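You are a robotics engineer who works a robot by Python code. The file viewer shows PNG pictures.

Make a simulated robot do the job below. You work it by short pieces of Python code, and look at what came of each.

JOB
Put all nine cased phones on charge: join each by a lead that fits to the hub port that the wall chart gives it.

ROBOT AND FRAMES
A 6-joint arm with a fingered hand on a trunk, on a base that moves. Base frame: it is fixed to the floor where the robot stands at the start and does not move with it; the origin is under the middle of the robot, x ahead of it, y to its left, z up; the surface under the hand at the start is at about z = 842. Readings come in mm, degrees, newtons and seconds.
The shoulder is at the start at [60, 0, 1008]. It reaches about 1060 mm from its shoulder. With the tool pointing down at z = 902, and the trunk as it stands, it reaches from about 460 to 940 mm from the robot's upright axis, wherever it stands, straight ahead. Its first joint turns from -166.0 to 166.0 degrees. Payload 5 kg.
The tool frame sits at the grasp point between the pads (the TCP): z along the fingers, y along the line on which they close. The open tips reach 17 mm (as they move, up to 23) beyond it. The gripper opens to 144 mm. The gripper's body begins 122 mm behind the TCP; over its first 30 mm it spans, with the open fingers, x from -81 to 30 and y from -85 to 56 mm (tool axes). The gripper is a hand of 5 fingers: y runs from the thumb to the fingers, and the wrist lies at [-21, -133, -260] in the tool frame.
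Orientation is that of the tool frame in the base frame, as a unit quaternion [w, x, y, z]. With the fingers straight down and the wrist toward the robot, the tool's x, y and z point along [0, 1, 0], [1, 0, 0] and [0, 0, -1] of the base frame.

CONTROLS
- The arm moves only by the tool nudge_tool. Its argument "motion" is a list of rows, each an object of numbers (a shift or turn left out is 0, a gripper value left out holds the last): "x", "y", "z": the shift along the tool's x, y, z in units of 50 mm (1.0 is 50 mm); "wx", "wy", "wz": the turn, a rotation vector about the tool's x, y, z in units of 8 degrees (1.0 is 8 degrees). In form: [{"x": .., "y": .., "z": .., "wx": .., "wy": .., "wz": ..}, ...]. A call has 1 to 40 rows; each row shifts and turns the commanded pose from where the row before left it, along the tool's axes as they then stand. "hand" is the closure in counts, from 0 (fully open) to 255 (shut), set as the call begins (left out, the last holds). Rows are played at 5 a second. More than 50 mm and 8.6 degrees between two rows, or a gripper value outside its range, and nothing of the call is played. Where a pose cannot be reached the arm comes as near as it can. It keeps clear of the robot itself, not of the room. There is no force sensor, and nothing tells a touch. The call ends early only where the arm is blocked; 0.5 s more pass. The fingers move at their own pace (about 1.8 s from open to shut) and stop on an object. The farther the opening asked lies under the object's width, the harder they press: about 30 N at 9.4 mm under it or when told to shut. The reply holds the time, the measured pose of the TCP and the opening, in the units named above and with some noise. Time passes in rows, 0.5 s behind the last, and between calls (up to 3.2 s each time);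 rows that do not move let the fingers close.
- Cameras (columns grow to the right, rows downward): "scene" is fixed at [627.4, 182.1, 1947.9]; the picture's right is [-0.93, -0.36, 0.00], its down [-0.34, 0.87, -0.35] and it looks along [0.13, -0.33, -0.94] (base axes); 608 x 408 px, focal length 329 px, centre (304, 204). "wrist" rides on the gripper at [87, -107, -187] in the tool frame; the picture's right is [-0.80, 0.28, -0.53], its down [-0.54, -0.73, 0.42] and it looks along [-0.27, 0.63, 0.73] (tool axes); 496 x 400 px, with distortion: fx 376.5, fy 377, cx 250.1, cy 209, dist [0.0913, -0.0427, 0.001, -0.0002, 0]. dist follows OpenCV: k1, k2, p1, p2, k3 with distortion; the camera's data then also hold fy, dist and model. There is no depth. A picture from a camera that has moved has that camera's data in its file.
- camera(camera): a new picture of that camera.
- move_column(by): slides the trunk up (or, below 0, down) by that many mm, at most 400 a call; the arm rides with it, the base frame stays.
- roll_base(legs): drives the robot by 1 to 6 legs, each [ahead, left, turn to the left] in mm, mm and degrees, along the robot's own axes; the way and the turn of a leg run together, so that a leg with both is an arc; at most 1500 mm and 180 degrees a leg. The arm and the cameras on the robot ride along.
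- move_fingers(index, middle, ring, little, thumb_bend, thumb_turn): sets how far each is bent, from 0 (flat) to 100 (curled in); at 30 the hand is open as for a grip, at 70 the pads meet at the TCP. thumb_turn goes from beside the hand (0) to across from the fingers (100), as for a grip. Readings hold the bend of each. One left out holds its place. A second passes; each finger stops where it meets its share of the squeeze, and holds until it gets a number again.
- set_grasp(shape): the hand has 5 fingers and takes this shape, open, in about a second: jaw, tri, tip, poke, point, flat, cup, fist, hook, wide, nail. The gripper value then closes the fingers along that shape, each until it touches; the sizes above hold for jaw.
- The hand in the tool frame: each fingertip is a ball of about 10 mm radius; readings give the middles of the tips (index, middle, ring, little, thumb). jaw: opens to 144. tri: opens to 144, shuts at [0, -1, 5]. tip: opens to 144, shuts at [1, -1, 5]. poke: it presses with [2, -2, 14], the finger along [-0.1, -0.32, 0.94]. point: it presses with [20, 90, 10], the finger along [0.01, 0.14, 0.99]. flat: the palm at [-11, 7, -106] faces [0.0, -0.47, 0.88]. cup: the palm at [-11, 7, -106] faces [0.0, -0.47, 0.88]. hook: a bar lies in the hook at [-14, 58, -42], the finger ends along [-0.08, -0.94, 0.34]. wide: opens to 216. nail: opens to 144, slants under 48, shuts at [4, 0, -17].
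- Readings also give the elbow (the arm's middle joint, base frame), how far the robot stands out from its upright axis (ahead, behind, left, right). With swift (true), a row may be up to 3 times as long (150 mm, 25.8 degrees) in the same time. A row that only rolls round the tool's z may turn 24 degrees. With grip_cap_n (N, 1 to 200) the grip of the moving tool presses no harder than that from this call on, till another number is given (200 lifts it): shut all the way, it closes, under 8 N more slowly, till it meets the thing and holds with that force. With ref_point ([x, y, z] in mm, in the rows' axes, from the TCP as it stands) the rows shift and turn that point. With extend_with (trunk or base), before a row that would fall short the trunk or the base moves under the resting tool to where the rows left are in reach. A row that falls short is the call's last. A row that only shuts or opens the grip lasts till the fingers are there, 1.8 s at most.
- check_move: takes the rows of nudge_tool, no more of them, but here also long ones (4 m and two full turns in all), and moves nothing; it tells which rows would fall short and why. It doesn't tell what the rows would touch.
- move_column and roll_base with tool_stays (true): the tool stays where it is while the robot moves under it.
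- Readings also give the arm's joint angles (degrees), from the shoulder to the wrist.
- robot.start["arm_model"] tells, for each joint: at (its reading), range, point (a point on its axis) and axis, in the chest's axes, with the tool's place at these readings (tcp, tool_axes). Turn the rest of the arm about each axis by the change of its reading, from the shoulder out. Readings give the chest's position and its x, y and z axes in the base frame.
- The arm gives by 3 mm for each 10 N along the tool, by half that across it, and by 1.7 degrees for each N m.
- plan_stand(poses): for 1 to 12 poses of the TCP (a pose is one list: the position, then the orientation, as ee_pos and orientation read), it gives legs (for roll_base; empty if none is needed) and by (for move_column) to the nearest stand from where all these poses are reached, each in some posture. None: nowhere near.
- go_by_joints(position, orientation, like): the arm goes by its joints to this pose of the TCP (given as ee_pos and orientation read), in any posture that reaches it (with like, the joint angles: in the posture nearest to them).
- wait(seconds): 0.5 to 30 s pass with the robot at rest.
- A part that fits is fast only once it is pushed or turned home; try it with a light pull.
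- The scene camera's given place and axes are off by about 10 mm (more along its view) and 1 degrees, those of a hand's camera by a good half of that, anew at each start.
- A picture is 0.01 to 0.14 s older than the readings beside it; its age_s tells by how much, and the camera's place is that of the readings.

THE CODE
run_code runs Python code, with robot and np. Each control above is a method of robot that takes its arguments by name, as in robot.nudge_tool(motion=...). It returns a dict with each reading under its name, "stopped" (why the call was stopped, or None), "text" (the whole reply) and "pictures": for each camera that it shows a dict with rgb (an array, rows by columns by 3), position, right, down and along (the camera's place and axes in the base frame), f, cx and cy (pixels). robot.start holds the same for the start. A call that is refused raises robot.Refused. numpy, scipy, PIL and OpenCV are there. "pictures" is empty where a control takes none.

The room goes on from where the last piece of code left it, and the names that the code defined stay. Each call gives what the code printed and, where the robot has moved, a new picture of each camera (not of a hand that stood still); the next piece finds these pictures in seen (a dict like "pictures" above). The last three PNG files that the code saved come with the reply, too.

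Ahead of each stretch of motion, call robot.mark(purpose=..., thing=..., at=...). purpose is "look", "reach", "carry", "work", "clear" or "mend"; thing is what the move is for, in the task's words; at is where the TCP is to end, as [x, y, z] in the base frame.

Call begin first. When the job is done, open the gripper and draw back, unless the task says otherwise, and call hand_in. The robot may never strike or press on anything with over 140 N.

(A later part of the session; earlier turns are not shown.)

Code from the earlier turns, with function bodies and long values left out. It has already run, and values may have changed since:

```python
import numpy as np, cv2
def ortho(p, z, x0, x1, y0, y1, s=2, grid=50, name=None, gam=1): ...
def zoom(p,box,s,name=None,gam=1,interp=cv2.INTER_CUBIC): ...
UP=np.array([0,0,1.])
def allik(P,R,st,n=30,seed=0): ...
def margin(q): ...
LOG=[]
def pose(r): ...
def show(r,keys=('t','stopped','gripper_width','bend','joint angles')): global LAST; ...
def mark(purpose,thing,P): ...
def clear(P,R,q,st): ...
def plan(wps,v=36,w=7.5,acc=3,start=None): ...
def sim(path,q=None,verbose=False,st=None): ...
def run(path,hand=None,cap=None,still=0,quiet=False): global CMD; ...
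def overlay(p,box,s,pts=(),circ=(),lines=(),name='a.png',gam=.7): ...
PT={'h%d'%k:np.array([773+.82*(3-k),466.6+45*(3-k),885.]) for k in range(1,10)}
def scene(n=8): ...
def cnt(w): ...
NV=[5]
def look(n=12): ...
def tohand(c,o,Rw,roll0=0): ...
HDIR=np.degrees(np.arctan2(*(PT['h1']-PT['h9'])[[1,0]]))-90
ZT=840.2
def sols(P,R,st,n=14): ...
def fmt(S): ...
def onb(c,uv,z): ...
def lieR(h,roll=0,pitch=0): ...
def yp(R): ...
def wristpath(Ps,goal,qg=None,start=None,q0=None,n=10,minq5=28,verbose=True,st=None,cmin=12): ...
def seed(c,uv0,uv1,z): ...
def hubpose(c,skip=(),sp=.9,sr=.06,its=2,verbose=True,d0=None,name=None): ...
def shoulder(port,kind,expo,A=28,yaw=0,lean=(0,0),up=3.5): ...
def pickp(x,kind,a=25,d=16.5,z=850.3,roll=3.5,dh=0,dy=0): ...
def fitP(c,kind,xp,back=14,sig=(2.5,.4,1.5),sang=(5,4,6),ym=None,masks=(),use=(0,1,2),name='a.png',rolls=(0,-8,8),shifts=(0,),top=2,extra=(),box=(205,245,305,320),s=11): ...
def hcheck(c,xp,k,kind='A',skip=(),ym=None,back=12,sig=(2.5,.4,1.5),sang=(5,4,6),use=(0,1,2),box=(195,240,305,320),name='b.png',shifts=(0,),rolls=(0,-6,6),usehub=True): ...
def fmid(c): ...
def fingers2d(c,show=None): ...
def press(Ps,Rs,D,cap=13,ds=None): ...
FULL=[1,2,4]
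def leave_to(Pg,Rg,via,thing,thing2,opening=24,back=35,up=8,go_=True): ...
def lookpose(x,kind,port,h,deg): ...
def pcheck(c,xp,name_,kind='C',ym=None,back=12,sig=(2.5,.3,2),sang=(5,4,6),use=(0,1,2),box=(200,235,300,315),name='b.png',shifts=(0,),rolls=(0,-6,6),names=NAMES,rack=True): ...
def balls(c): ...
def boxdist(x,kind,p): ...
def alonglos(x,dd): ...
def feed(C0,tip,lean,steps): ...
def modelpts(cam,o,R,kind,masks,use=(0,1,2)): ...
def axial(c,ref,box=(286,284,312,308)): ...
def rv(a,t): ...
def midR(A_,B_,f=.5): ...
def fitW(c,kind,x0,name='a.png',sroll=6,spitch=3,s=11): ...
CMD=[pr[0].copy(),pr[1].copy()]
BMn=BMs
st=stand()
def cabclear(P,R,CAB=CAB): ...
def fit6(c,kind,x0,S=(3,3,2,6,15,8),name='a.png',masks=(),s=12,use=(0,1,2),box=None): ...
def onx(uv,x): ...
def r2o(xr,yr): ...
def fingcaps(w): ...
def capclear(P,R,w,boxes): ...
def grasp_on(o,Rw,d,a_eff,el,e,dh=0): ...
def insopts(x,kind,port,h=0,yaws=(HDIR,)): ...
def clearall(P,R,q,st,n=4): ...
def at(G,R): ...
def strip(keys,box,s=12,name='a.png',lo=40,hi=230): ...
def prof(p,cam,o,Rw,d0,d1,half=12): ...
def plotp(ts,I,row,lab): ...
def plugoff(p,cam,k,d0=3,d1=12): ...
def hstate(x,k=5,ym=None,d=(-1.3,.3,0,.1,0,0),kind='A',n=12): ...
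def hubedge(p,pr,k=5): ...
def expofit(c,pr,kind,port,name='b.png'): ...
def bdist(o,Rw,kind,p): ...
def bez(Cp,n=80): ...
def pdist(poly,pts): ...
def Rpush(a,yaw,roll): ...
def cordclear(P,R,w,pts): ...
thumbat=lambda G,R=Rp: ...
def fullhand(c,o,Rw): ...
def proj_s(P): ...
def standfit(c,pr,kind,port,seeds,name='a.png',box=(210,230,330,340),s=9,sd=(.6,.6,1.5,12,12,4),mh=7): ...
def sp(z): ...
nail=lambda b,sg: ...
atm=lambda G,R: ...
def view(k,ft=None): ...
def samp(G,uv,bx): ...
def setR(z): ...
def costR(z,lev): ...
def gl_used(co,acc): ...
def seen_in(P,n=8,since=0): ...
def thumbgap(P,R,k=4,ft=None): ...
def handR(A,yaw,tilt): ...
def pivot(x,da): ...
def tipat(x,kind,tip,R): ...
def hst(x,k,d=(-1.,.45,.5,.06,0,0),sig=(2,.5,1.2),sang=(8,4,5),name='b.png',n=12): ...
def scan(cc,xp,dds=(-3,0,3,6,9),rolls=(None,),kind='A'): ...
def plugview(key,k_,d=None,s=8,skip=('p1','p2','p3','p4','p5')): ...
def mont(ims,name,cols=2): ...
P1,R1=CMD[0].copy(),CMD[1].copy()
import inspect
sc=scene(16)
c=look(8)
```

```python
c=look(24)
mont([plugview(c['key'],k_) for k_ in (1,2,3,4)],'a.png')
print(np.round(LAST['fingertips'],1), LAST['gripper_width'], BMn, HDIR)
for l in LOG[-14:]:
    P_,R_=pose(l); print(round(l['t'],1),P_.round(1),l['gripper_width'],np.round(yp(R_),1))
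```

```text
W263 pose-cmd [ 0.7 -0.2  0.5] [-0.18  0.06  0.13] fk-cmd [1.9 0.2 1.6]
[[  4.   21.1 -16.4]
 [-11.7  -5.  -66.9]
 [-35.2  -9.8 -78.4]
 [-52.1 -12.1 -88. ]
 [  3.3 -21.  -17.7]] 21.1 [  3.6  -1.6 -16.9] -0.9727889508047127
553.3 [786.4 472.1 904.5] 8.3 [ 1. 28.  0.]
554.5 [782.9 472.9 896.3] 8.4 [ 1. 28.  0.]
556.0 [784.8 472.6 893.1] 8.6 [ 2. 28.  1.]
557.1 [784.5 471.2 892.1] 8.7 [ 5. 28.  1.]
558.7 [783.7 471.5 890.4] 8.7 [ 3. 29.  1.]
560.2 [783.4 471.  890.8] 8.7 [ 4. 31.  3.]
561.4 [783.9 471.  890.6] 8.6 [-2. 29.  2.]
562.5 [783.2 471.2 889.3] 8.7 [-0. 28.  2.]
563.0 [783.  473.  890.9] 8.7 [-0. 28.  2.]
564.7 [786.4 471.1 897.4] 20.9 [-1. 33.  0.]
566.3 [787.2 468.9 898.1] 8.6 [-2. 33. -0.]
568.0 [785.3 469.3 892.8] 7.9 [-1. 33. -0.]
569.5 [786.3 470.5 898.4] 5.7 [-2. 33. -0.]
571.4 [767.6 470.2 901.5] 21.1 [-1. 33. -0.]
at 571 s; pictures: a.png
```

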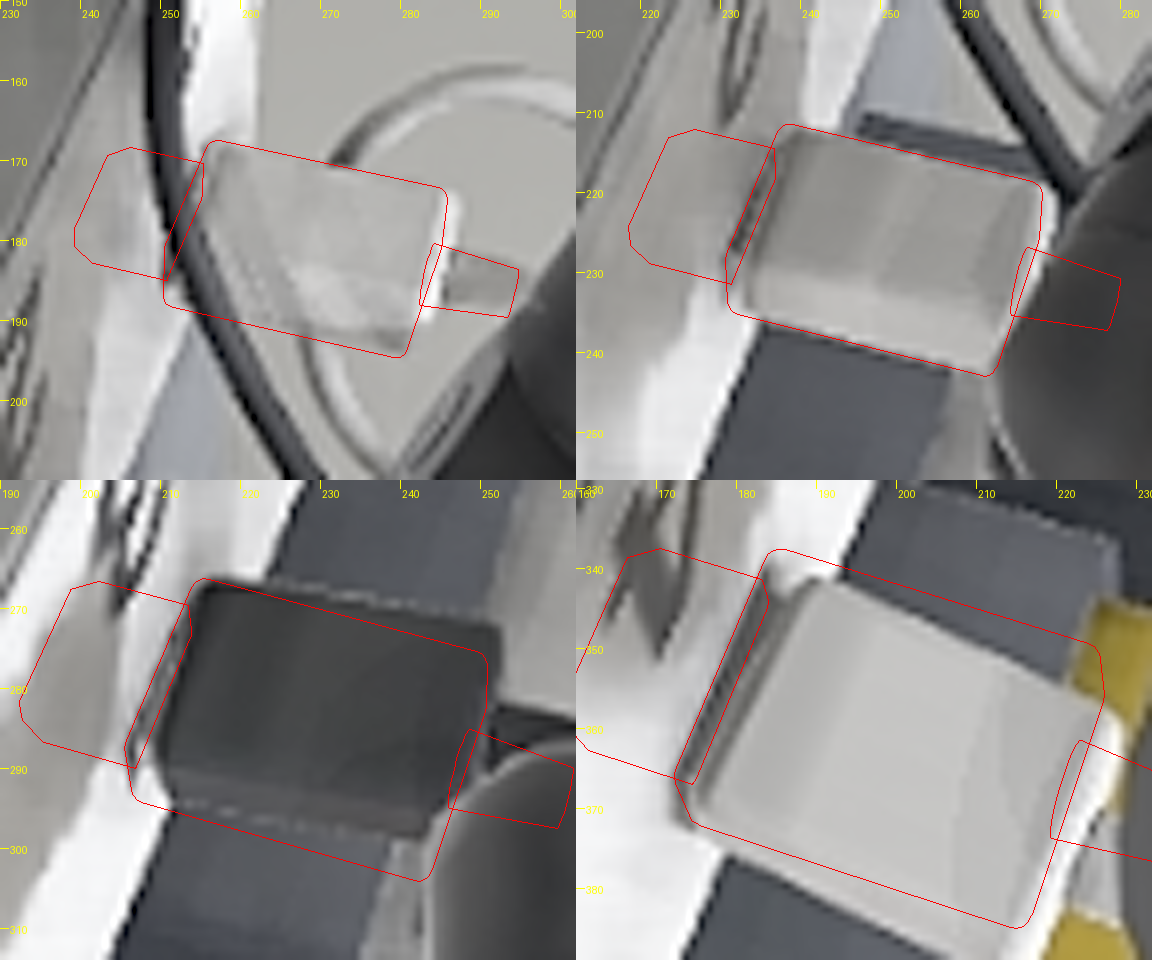

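```python
pr=hubpose(c,skip=('p1','p2','p3','p4','p5'))
z4,o4,R4=standfit(c,pr,'A',PT['h4'],[(0,0,7.5,0,-6,0),(0,0,8,0,0,0)],name=None) if False else (None,None,None)
Ps4,Rs4=shoulder(PT['h4']+[-2.4,0,0],'A',1.5,A=33,yaw=-.5,lean=(0,-3),up=4.5)
print(Ps4,CMD[0],Rs4[:,2])
Pv=Ps4-Rs4[:,2]*20+UP*-4
path=plan([((CMD[0]+Pv)/2+[-1,0,1],Rs4),(Pv+[2,1,0],Rs4),(Ps4,Rs4)],v=14,acc=2); sim(path)
for p,r in path: print(p.round(1),[thumbgap(p,r,k) for k in (3,4,5)])
```

```text
hub pose [-0.75  0.61 -0.03  0.04  0.   -0.01] +- [0.38 0.2  0.14] [('d2', np.float64(0.93), [-0.2, -0.0]), ('d4', np.float64(0.94), [0.0, 0.0])]
[785.84 426.38 893.67] [766.67 469.82 901.08] [ 0.84 -0.02 -0.54]
  sim: rows 6 err 0.0 jump 2 margin 21 q5 58..60 clear 28 ('knuckle', 'hub') q [ 47.  35.   0. 122. -45. -59. -30.]
[766.7 463.9 901.5] [[(19.4, 21.2), (14.8, 15.6), (33.3, 35.1)], [(15.8, 14.8), (49.0, 53.2), (68.3, 72.3)], [(32.6, 33.8), (91.9, 96.6), (110.1, 114.6)]]
[766.8 452.1 901.8] [[(27.6, 30.5), (12.8, 10.4), (27.4, 27.8)], [(13.0, 11.1), (38.3, 42.1), (58.0, 61.6)], [(26.6, 26.2), (80.4, 85.0), (98.8, 103.2)]]
[767.5 440.2 901.7] [[(36.9, 40.5), (12.2, 10.2), (23.9, 22.3)], [(12.4, 9.4), (27.9, 31.2), (47.7, 50.9)], [(22.0, 20.3), (68.9, 73.3), (87.5, 91.7)]]
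[770.2 428.8 900.8] [[(46.0, 50.0), (12.6, 13.6), (21.1, 18.1)], [(11.4, 11.4), (17.5, 19.9), (37.1, 39.8)], [(15.7, 14.0), (57.2, 61.5), (75.8, 80.0)]]
[780.5 426.5 896.2] [[(45.1, 49.6), (5.4, 6.2), (10.1, 7.2)], [(3.9, 5.9), (9.7, 13.2), (28.7, 32.1)], [(5.4, 2.6), (52.9, 57.5), (70.3, 74.7)]]
[785.8 426.4 893.7] [[(44.4, 49.1), (1.3, 1.8), (4.5, 1.5)], [(1.4, 4.3), (8.1, 12.1), (26.0, 29.8)], [(0.8, -3.1), (52.3, 57.1), (68.9, 73.5)]]
at 571 s; pictures: none, as the robot has not moved
```

```python
Ps4,Rs4=shoulder(PT['h4']+[-2.4,0,0],'A',1.5,A=33,yaw=-2,lean=(0,3),up=6)
Pv=Ps4-Rs4[:,2]*20+UP*-4
path=plan([((CMD[0]+Pv)/2+[-1,0,1],None),(Pv+[2,1,0],Rs4),(Ps4,Rs4)],v=14,acc=2); ok,q=sim(path); assert ok
ft=np.array(LAST['fingertips']); ft[0,1]-=1.5; ft[4,1]+=1.5
print([thumbgap(Ps4,Rs4,k,ft) for k in (3,4,5)])
mark('mend','hub plug in port 4 (white phone)',Ps4)
run(path,hand=cnt(18))
c=look(12); zoom(c,(150,170,350,400),4,'a.png',gam=.7)
```

```text
sim: rows 6 err 0.0 jump 2 margin 21 q5 58..59 clear 29 ('knuckle', 'hub') q [ 47.  35.   0. 123. -44. -59. -31.]
[[(46.5, 51.0), (4.6, 4.1), (5.1, 2.8)], [(3.8, 6.2), (4.4, 7.2), (22.1, 25.3)], [(2.0, -2.2), (47.6, 52.2), (64.5, 68.9)]]
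TCP [784.8 423.9 893.9] t=572.9 stopped=None gripper_width=18.1 bend=[73.0, 93.0, 95.0, 96.0, 50.0, 100.0] joint angles=[47.4, 34.5, 0.0, 122.3, -44.5, -58.8, -30.4]
   meas-cmd [-1.1  1.4 -1.3] [0.17 0.2  0.37]
W264 pose-cmd [-0.4  0.5 -1.6] [0.07 0.24 0.22] fk-cmd [0.9 0.  0.5]
at 573 s; pictures: scene, wrist, a.png
```

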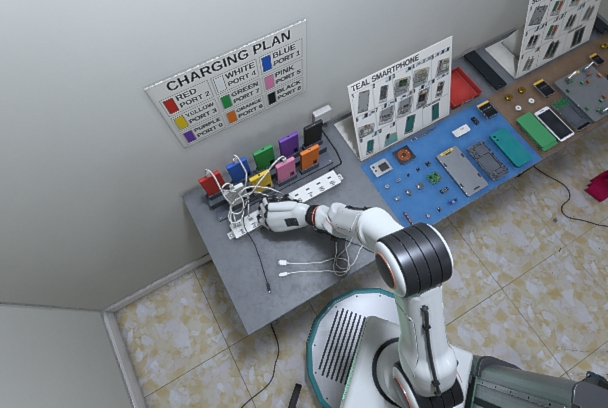

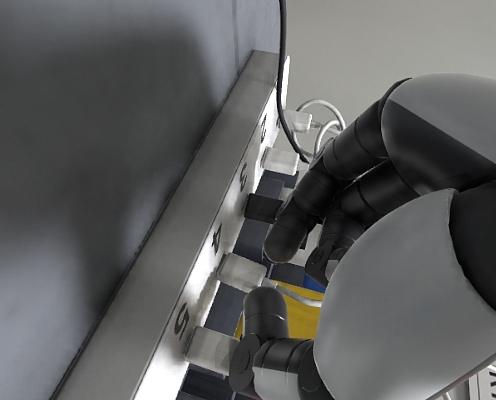

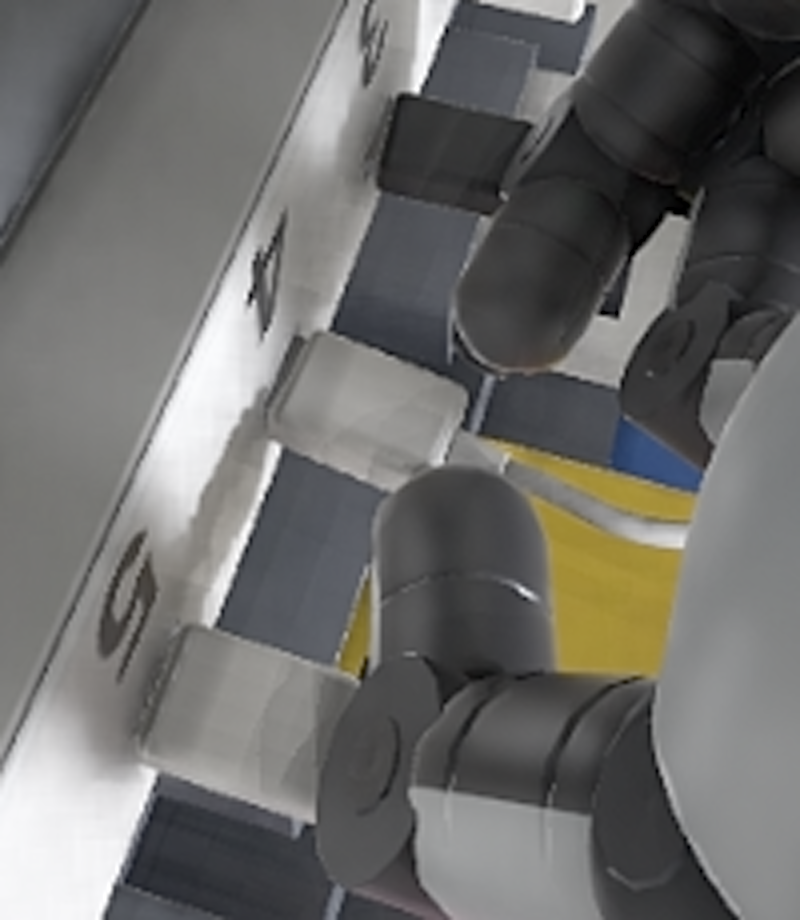

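```python
pr=hubpose(c,skip=('p1','p2','p3','p4','p5'))
z4,o4,R4=standfit(c,pr,'A',PT['h4'],[(0,0,7.5,0,-6,0),(0,0,8,-4,0,0),(0,0,8,4,-6,4)],box=(200,230,300,320),s=10)
top=o4-R4[:,0]*23.3; ft=np.array(LAST['fingertips'])[[0,4]]
print('top',top.round(1),'balls',(pr[0]+ft@pr[1].T-top).round(1))
mont([plugview(c['key'],k_) for k_ in (2,3,4,5)],'b.png')
```

```text
hub pose [-0.8  -0.2   0.83  0.06  0.   -0.01] +- [0.3  0.19 0.1 ] [('d2', np.float64(0.92), [-0.1, -0.1]), ('d3', np.float64(0.92), [-0.1, 0.3]), ('d5', np.float64(0.94), [0.1, -0.1])]
  stand [(np.float64(48.5), [-0.0, 0.1, 7.3, 3.0, -6.1, 3.3]), (np.float64(47.7), [-0.1, 0.1, 7.3, 3.8, -5.9, 3.3]), (np.float64(47.5), [0.1, 0.2, 7.0, 8.8, -3.6, 3.3])]
top [773.8 420.1 895.5] balls [[ -4.   23.9   3.9]
 [ -5.9 -16.8   5.3]]
at 573 s; pictures: a.png, b.png
```

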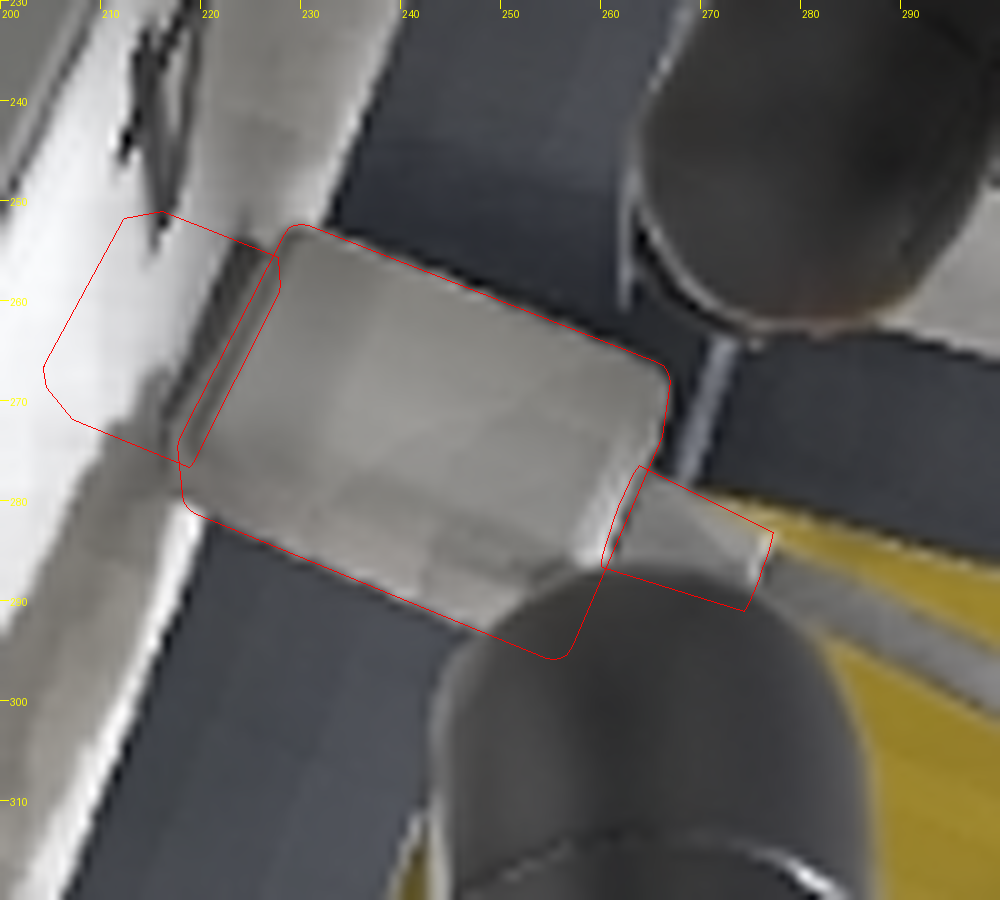

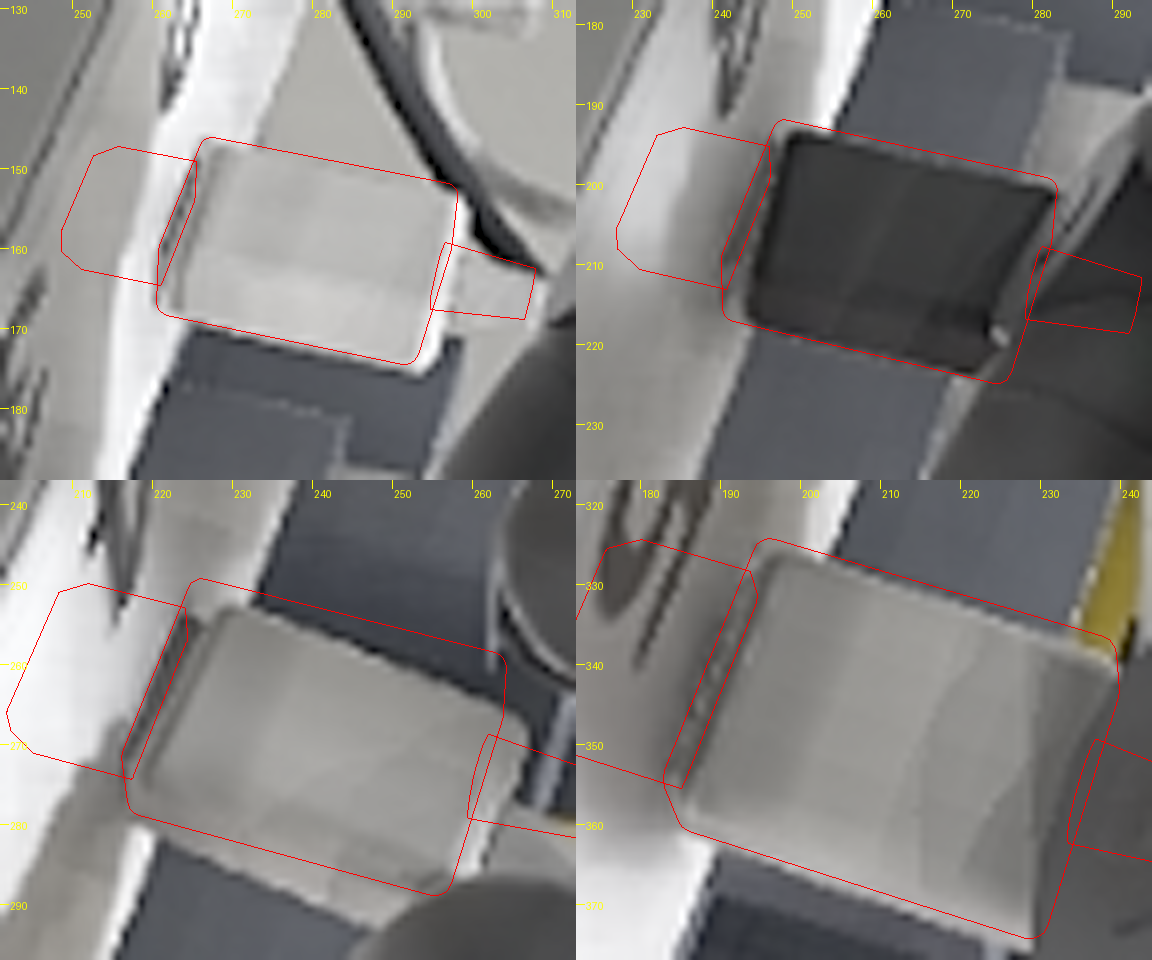

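```python
Ps=CMD[0]+[1.8,0,1.0]; Rs=CMD[1]
mark('mend','hub plug in port 4 (white phone)',Ps-UP*9)
press(Ps,Rs,9,ds=((2.5,0,0),(5,0,0),(7,.3,.5),(8.3,0,-.3),(9,0,0)))
c=look(12)
mont([plugview(c['key'],k_) for k_ in (2,3,4,5)],'b.png'); zoom(c,(150,170,350,400),4,'a.png',gam=.7)
```

```text
TCP [787.1 421.7 895. ] t=574.0 stopped=None gripper_width=11.1 bend=[74.0, 93.0, 95.0, 96.0, 51.0, 100.0] joint angles=[47.4, 34.6, 0.0, 122.1, -44.7, -58.7, -30.1]
   meas-cmd [-0.5 -0.8 -1.2] [0.17 0.2  0.37]
TCP [786.4 422.7 893.2] t=575.7 stopped=None gripper_width=7.7 bend=[74.0, 100.0, 100.0, 100.0, 52.0, 100.0] joint angles=[47.5, 35.1, 0.0, 121.8, -44.4, -59.4, -30.1]
   meas-cmd [-1.3  0.1  6. ] [0.46 0.13 0.36]
W265 pose-cmd [-1.1 -0.2  6.4] [0.46 0.11 0.4 ] fk-cmd [1.3 0.5 7.1]
at 576 s; pictures: scene, wrist, b.png, a.png
```

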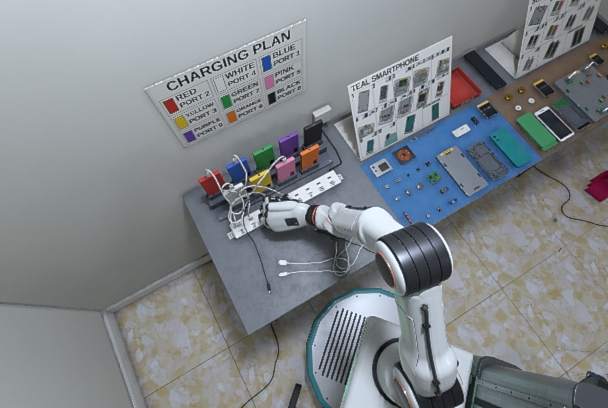

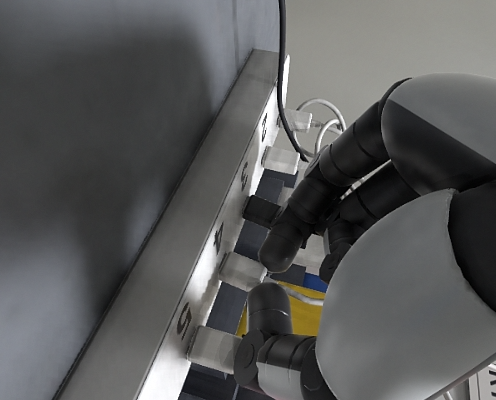

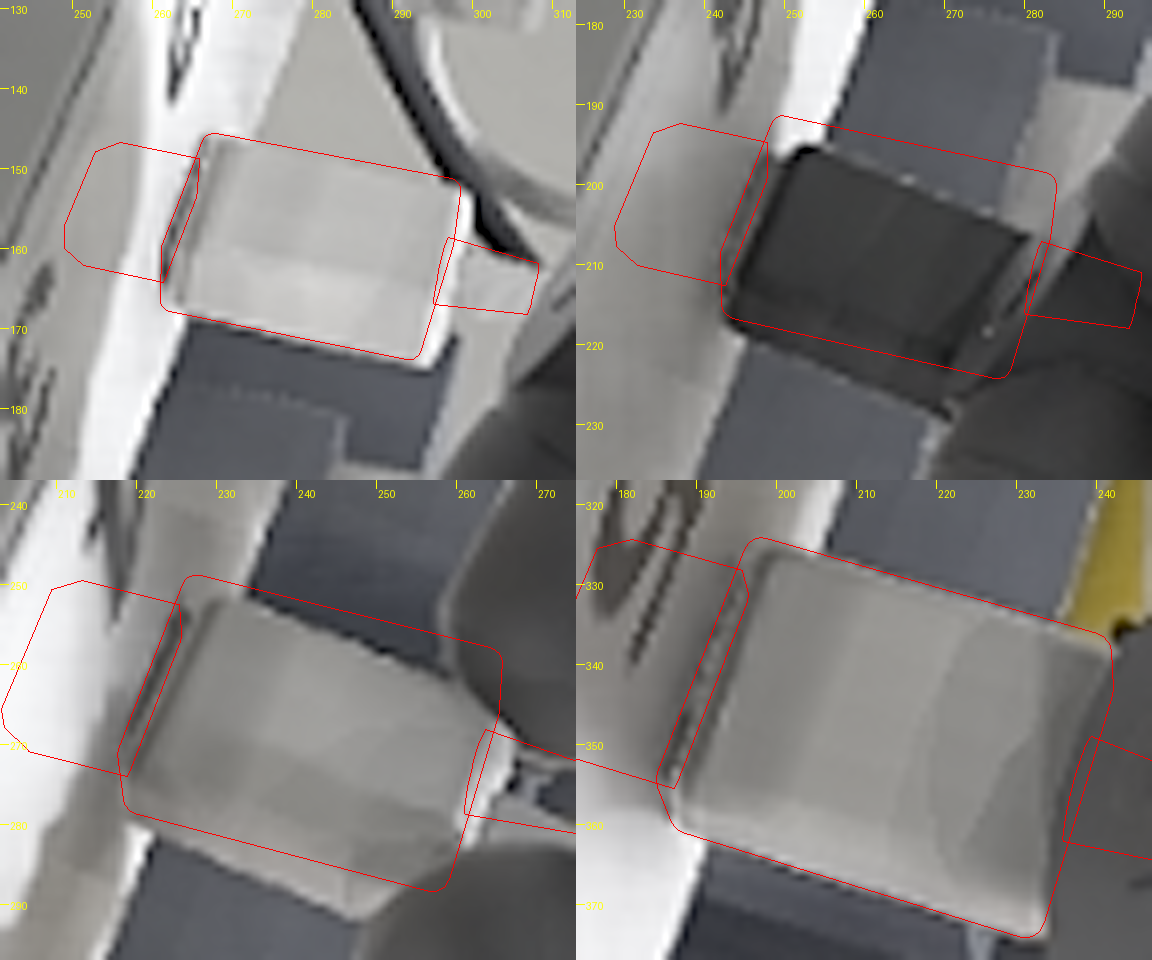

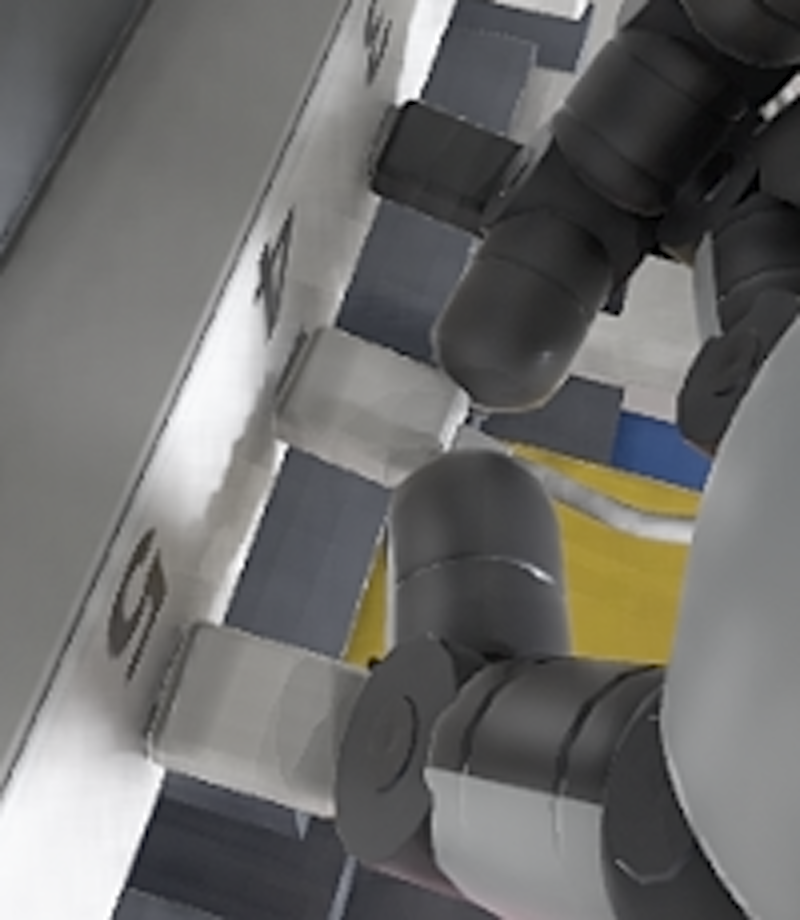

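```python
C0=CMD[0].copy()
run([(C0+[-.5,1.5,.5],Rs),(C0+[-1,3.2,0],Rs),(C0+[-1,3.2,-1.5],Rs),(C0+[-1,2.8,-3],Rs)],still=1)
c=look(12)
mont([plugview(c['key'],k_) for k_ in (2,3,4,5)],'b.png'); zoom(c,(150,170,350,400),4,'a.png',gam=.7); print(np.round(LAST['fingertips'],1))
```

```text
TCP [785.3 425.  891.5] t=577.3 stopped=None gripper_width=8.2 bend=[74.0, 100.0, 100.0, 100.0, 51.0, 100.0] joint angles=[47.1, 35.3, 0.0, 122.0, -43.7, -59.3, -30.9]
   meas-cmd [-1.3 -0.4  7.3] [ 0.2  -0.06  0.47]
W266 pose-cmd [-2.1 -0.3  7.1] [ 0.25 -0.02  0.44] fk-cmd [1.2 0.3 7.5]
[[  5.   11.9 -16.3]
 [-11.7  -3.1 -83.9]
 [-34.6  -6.2 -92.7]
 [-52.5  -7.6 -99.4]
 [  0.7 -18.1 -17.1]]
at 577 s; pictures: scene, wrist, b.png, a.png
```

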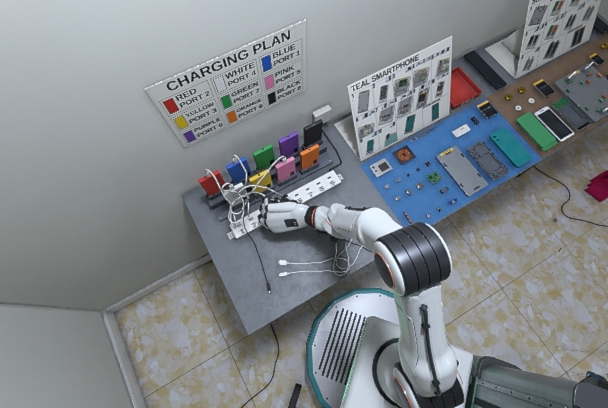

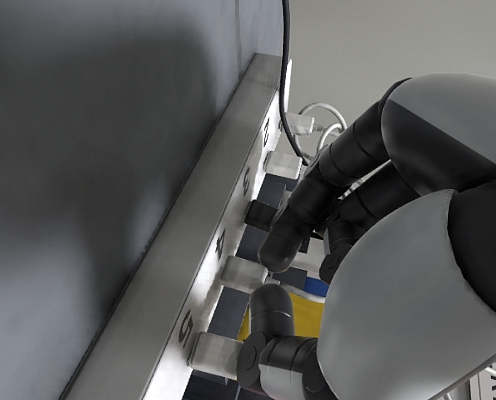

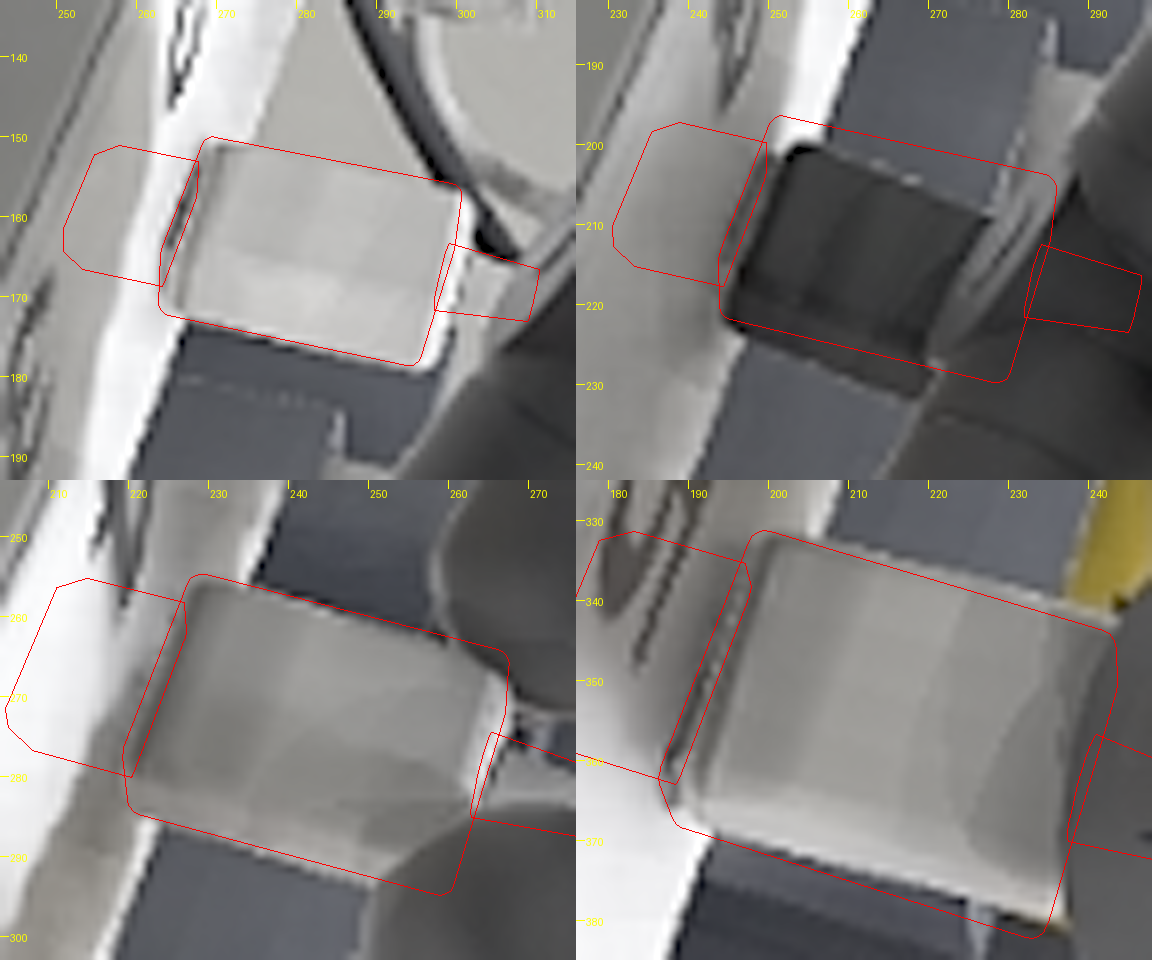

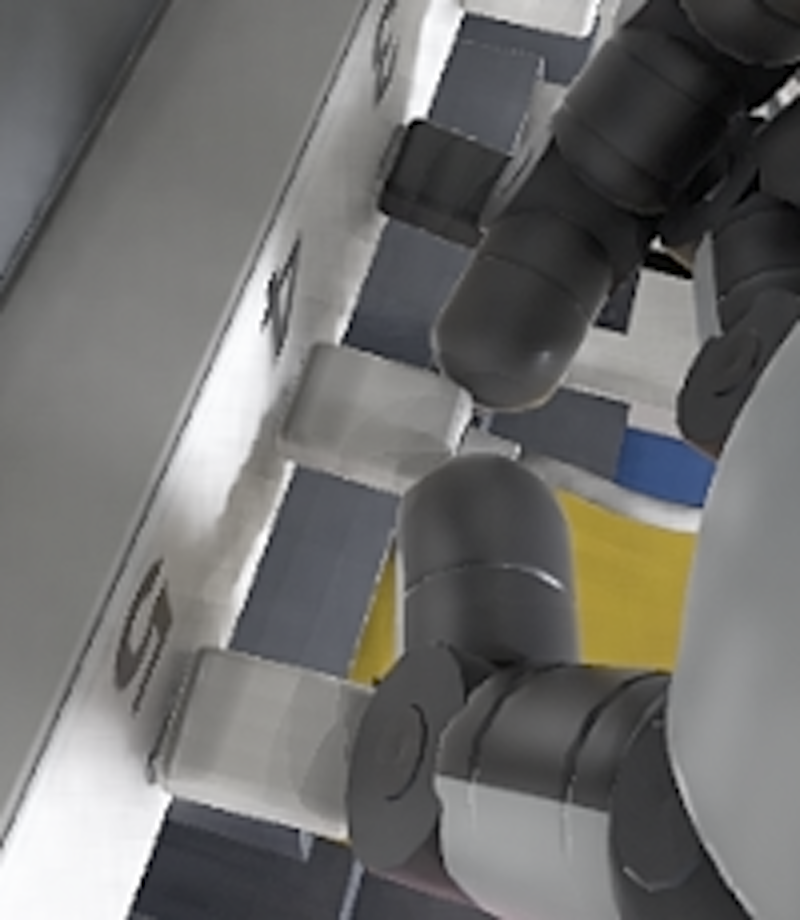

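```python
C0=CMD[0].copy()
mark('clear','hub plug in port 4 (white phone)',C0+UP*10)
run([(C0+[.3,0,4],Rs),(C0+[.5,0,8],Rs),(C0+[.5,0,10],Rs)])
xs=[535,576,167]
for a_ in (20,25):
  for dh in (0,8,15):
    Pp,Rp=pickp(xs,'R',a=a_,d=14,z=850.3,roll=0,dh=dh)
    print(a_,dh,Pp.round(1)); print(fmt(sols(Pp,Rp)) if False else [ (q.round(0).tolist(),round(margin(q)),round(clear(Pp,Rp,q,st)[0])) for q in allik(Pp,Rp,st,30) if q[5]<0])
```

```text
TCP [785.7 425.4 892.8] t=578.2 stopped=None gripper_width=7.4 bend=[74.0, 100.0, 100.0, 100.0, 51.0, 100.0] joint angles=[47.0, 34.6, 0.0, 122.3, -44.3, -58.6, -30.5]
   meas-cmd [-1.4  0.1 -1.4] [-0.    0.42  0.32]
20 0 [546.4 573.6 833.2]
[([32.0, 36.0, 0.0, 114.0, -106.0, -60.0, 86.0], 33, 14)]
20 8 [546.3 573.3 833.2]
[([31.0, 39.0, 0.0, 110.0, -110.0, -65.0, 87.0], 37, 14)]
20 15 [546.2 573.  833.2]
[([30.0, 40.0, 0.0, 107.0, -114.0, -69.0, 88.0], 40, 14)]
25 0 [544.9 573.9 833.5]
[([33.0, 39.0, 0.0, 111.0, -107.0, -65.0, 92.0], 36, 9)]
25 8 [544.8 573.4 833.5]
[([32.0, 42.0, 0.0, 106.0, -111.0, -70.0, 93.0], 41, 9)]
25 15 [544.8 572.9 833.5]
[([30.0, 44.0, 0.0, 102.0, -114.0, -75.0, 94.0], 45, 9)]
at 578 s; pictures: scene, wrist
```

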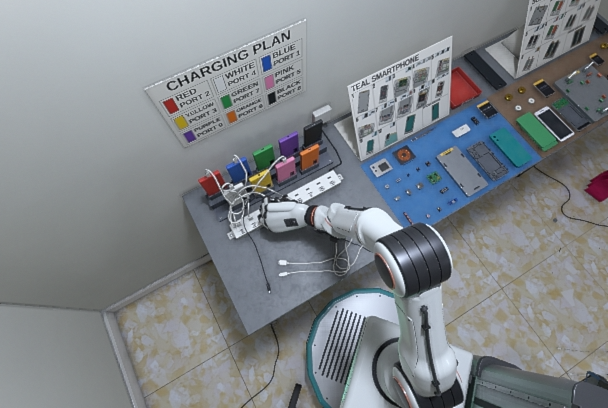

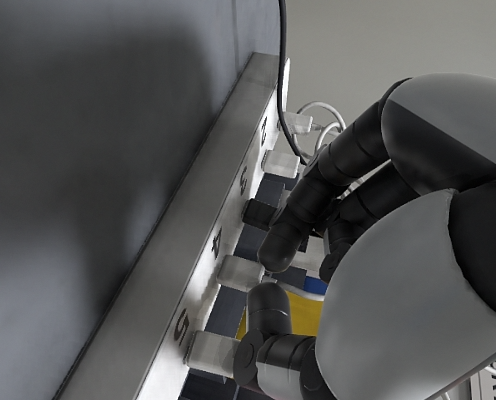

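```python
Pp,Rp=pickp(xs,'R',a=22,d=14,z=850.3,roll=0,dh=0)
Pg=Pp+UP*42
path=leave_to(Pg,Rp,[[690,470,935],[600,545,925]],'hub plug in port 4','round plug of the black lead (yellow phone)',opening=18,back=35,up=6,go_=False)
for p,r in path[:8]: print(p.round(1),yp(r).round(0),[thumbgap(p,r,k,ft=np.array(LAST['fingertips'])*0+[[4,19.5,-16.4],[0,0,0],[0,0,0],[0,0,0],[3.3,-19.5,-17.7]]) for k in (3,5)])
```

```text
wristpath turn 84 (direct 80) clear 75 (15, 0) [[-5, 40, 4], [-11, 55, 9], [-15, 70, 10], [-16, 86, 10], [-15, 104, 5]]
  sim: rows 15 err 0.0 jump 12 margin 15 q5 47..65 clear 36 ('knuckle', 'hub') q [  32.   33.    0.  113. -108.  -65.   94.]
[778.9 425.5 902. ] [-3. 33. -0.] [[(45.8, 49.4), (11.1, 9.8), (14.7, 10.3)], [(11.6, 7.8), (51.8, 55.6), (69.8, 73.5)]]
[761.7 426.5 916.9] [-3. 33. -0.] [[(55.2, 56.9), (29.8, 27.4), (37.3, 32.4)], [(32.6, 29.4), (61.0, 63.1), (80.3, 82.7)]]
[744.8 433.3 925.1] [-5. 38.  3.] [[(62.7, 63.1), (45.8, 42.0), (56.6, 51.5)], [(51.7, 49.2), (77.1, 78.5), (96.9, 98.5)]]
[728.6 443.6 930.2] [-7. 45.  5.] [[(70.6, 69.9), (61.0, 56.3), (73.0, 68.7)], [(70.1, 68.3), (95.0, 96.3), (115.0, 116.3)]]
[710.  455.9 933.8] [-9. 51.  8.] [[(82.6, 81.1), (77.6, 73.6), (90.6, 87.3)], [(90.7, 89.5), (115.0, 116.5), (134.6, 135.9)]]
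[689.  471.  934.8] [-12.  58.   9.] [[(98.5, 96.4), (95.9, 93.6), (109.6, 107.4)], [(113.4, 112.9), (137.5, 139.4), (156.1, 157.6)]]
[664.6 490.5 934.1] [-14.  65.  10.] [[(119.3, 117.3), (119.3, 118.5), (132.6, 131.7)], [(139.9, 140.4), (164.9, 167.3), (182.0, 184.0)]]
[639.2 513.2 931.6] [-15.  72.  11.] [[(142.4, 141.9), (146.0, 146.6), (158.4, 158.7)], [(168.3, 169.7), (195.2, 198.1), (210.7, 213.2)]]
at 578 s; pictures: none, as the robot has not moved
```

```python
Pw=CMD[0]-CMD[1][:,2]*24+UP*1
mark('clear','hub plug in port 4 (white phone)',Pw)
run([tuple(CMD)],hand=cnt(17))
run(plan([(Pw,None)],v=14,acc=2))
c=look(16)
mont([plugview(c['key'],k_) for k_ in (2,3,4,5)],'b.png')
```

```text
TCP [785.  424.4 894. ] t=579.5 stopped=None gripper_width=19.3 bend=[73.0, 93.0, 95.0, 97.0, 49.0, 100.0] joint angles=[47.1, 34.6, 0.0, 122.2, -44.3, -58.7, -30.4]
   meas-cmd [-2.1 -1.  -0.2] [0.14 0.3  0.35]
TCP [767.3 426.  907.2] t=580.6 stopped=None gripper_width=17.9 bend=[72.0, 93.0, 95.0, 96.0, 51.0, 100.0] joint angles=[47.2, 30.9, 0.0, 126.2, -43.9, -58.8, -30.9]
   meas-cmd [ 0.2 -0.4 -1. ] [0.05 0.11 0.14]
W267 pose-cmd [ 0.4 -0.1 -1. ] [0.05 0.19 0.12] fk-cmd [ 1.3 -0.2  0.4]
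at 581 s; pictures: scene, wrist, b.png
```

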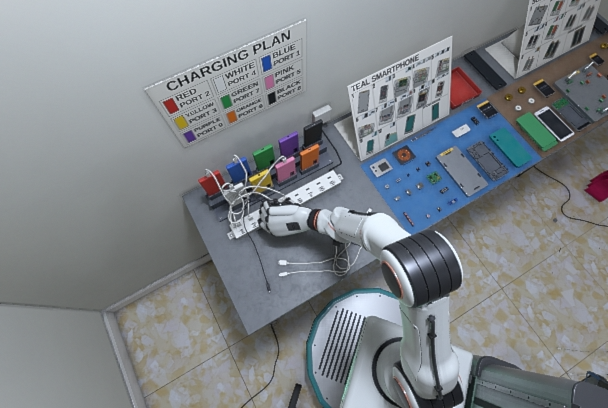

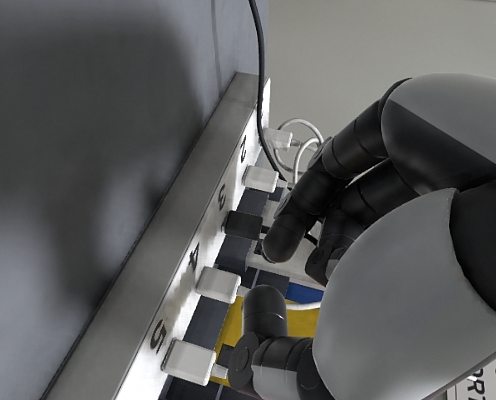

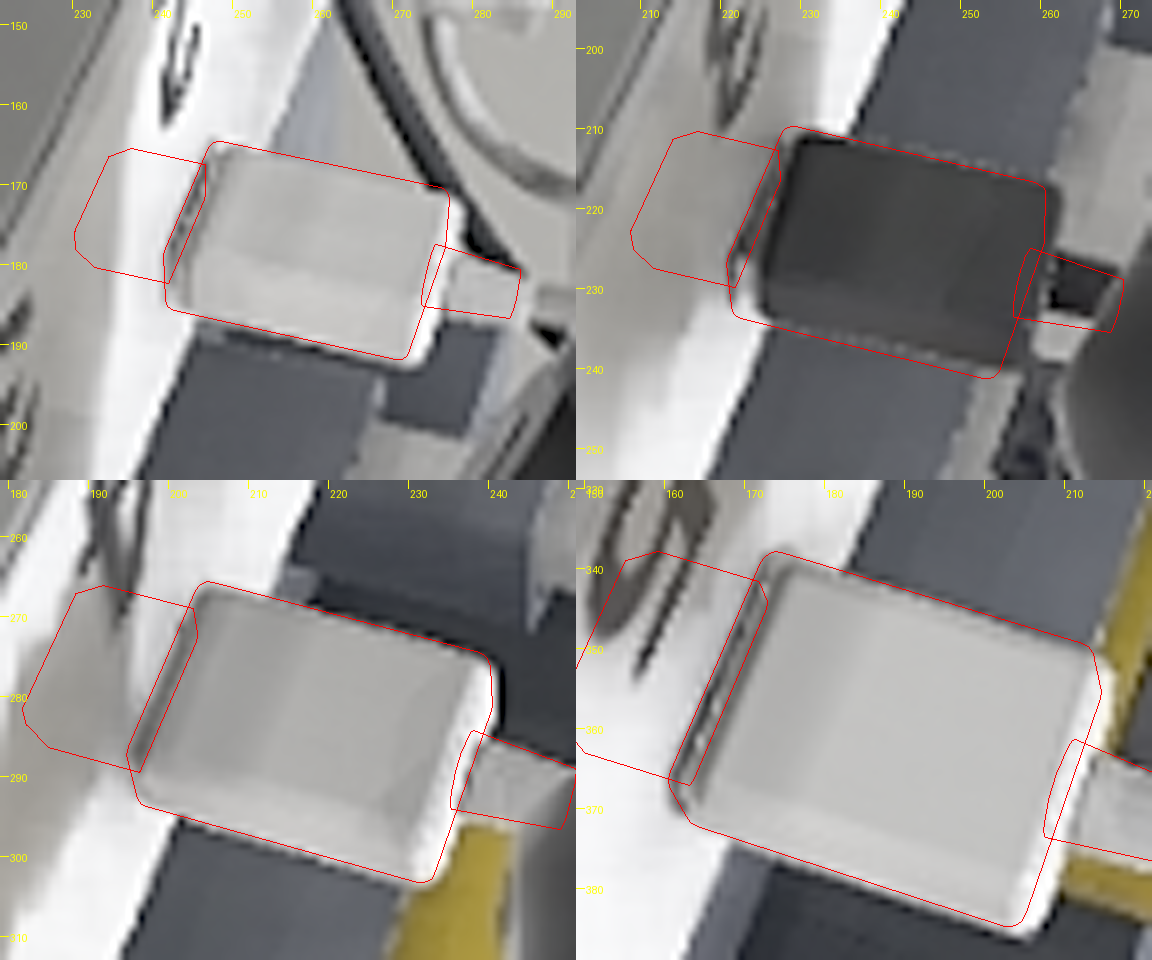

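```python
st0=(CMD[0]-CMD[1][:,2]*14+UP*5,CMD[1])
W=wristpath([[685,472,936],[600,545,925]],(Pg,Rp),start=st0); path=plan([st0]+W); ok,q=sim(path); assert ok
mark('reach','round plug of the black lead (yellow phone)',Pp)
run(path,hand=cnt(20))
c=look(16); zoom(c,(120,130,330,400),4,'a.png',gam=.7)
```

```text
wristpath turn 84 (direct 80) clear 77 (15, 0) [[-5, 40, 4], [-11, 55, 9], [-15, 70, 10], [-16, 86, 10], [-15, 104, 5]]
  sim: rows 14 err 0.0 jump 12 margin 15 q5 47..65 clear 53 ('knuckle', 'hub') q [  32.   33.    0.  113. -108.  -65.   94.]
TCP [545.8 573.9 873.4] t=583.7 stopped=None gripper_width=19.3 bend=[73.0, 93.0, 95.0, 96.0, 50.0, 100.0] joint angles=[32.4, 32.5, 0.0, 113.3, -108.5, -65.4, 94.5]
   meas-cmd [ 0.   0.2 -1.9] [-0.01  0.34  0.12]
W268 pose-cmd [-0.1 -0.2 -1.2] [-0.05  0.34  0.09] fk-cmd [ 0.8 -0.4 -0.4]
at 584 s; pictures: scene, wrist, a.png
```

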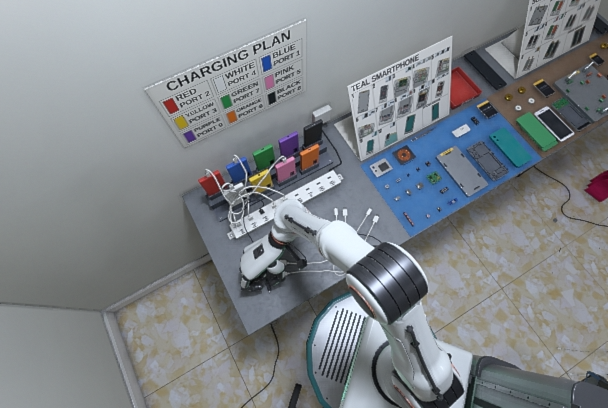

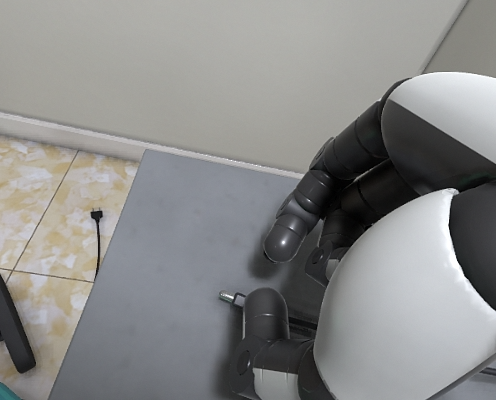

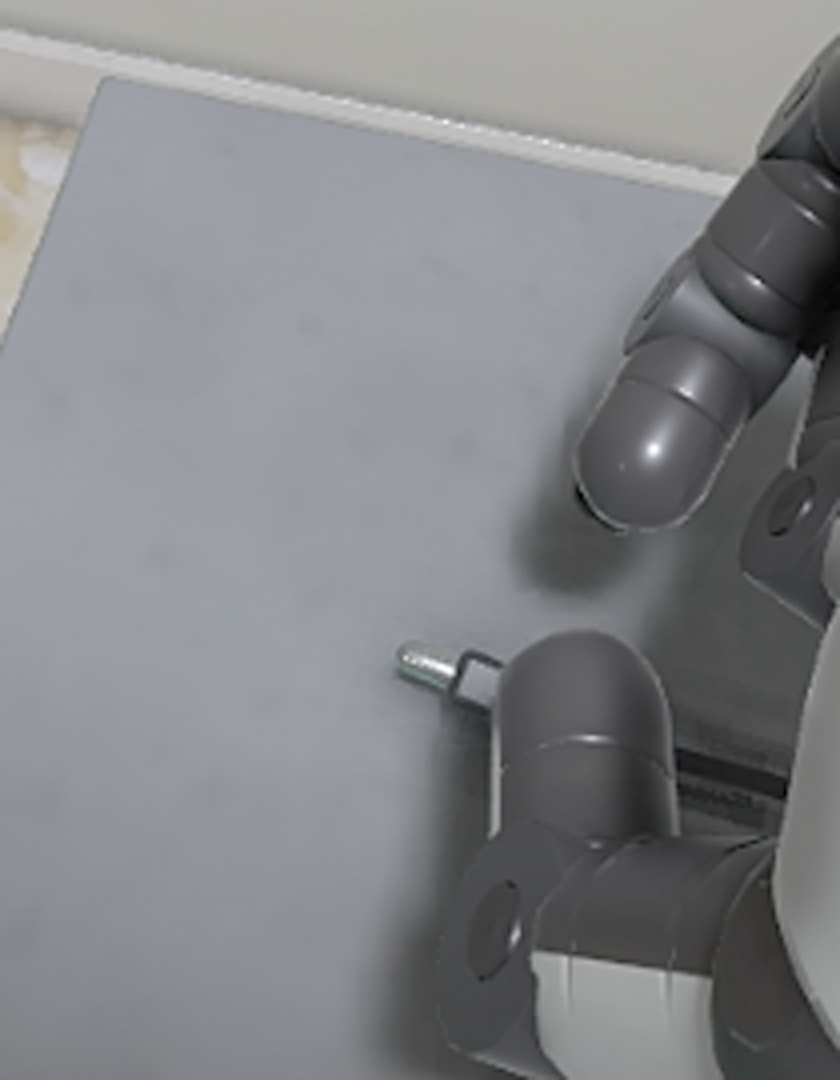

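```python
print(onb(c,(219.3,294.5),ZT+4.3),onb(c,(234.5,299.5),ZT+4.3),onb(c,(292,320.5),ZT+2),onb(c,(314,326),ZT+2))
g=onb(c,(234.5,299.5),ZT+4.3)
for r0 in (0,25,-25):
    xw,(o,Rw)=fitW(c,'R',[g[0],g[1],168,r0,0],name='abc'[[0,25,-25].index(r0)]+'.png',s=10)
```

```text
[524.52 578.33 844.5 ] [534.52 576.49 844.5 ] [572.81 569.37 842.2 ] [587.24 567.98 842.2 ]
   bench fit 20.8 [534.7 575.5 169.    0.   -1. ]
   bench fit 21.4 [534.6 574.8 167.8  23.4  -0.6]
   bench fit 17.0 [535.1 577.5 167.7 -26.1  -1.3]
at 584 s; pictures: a.png, b.png, c.png
```

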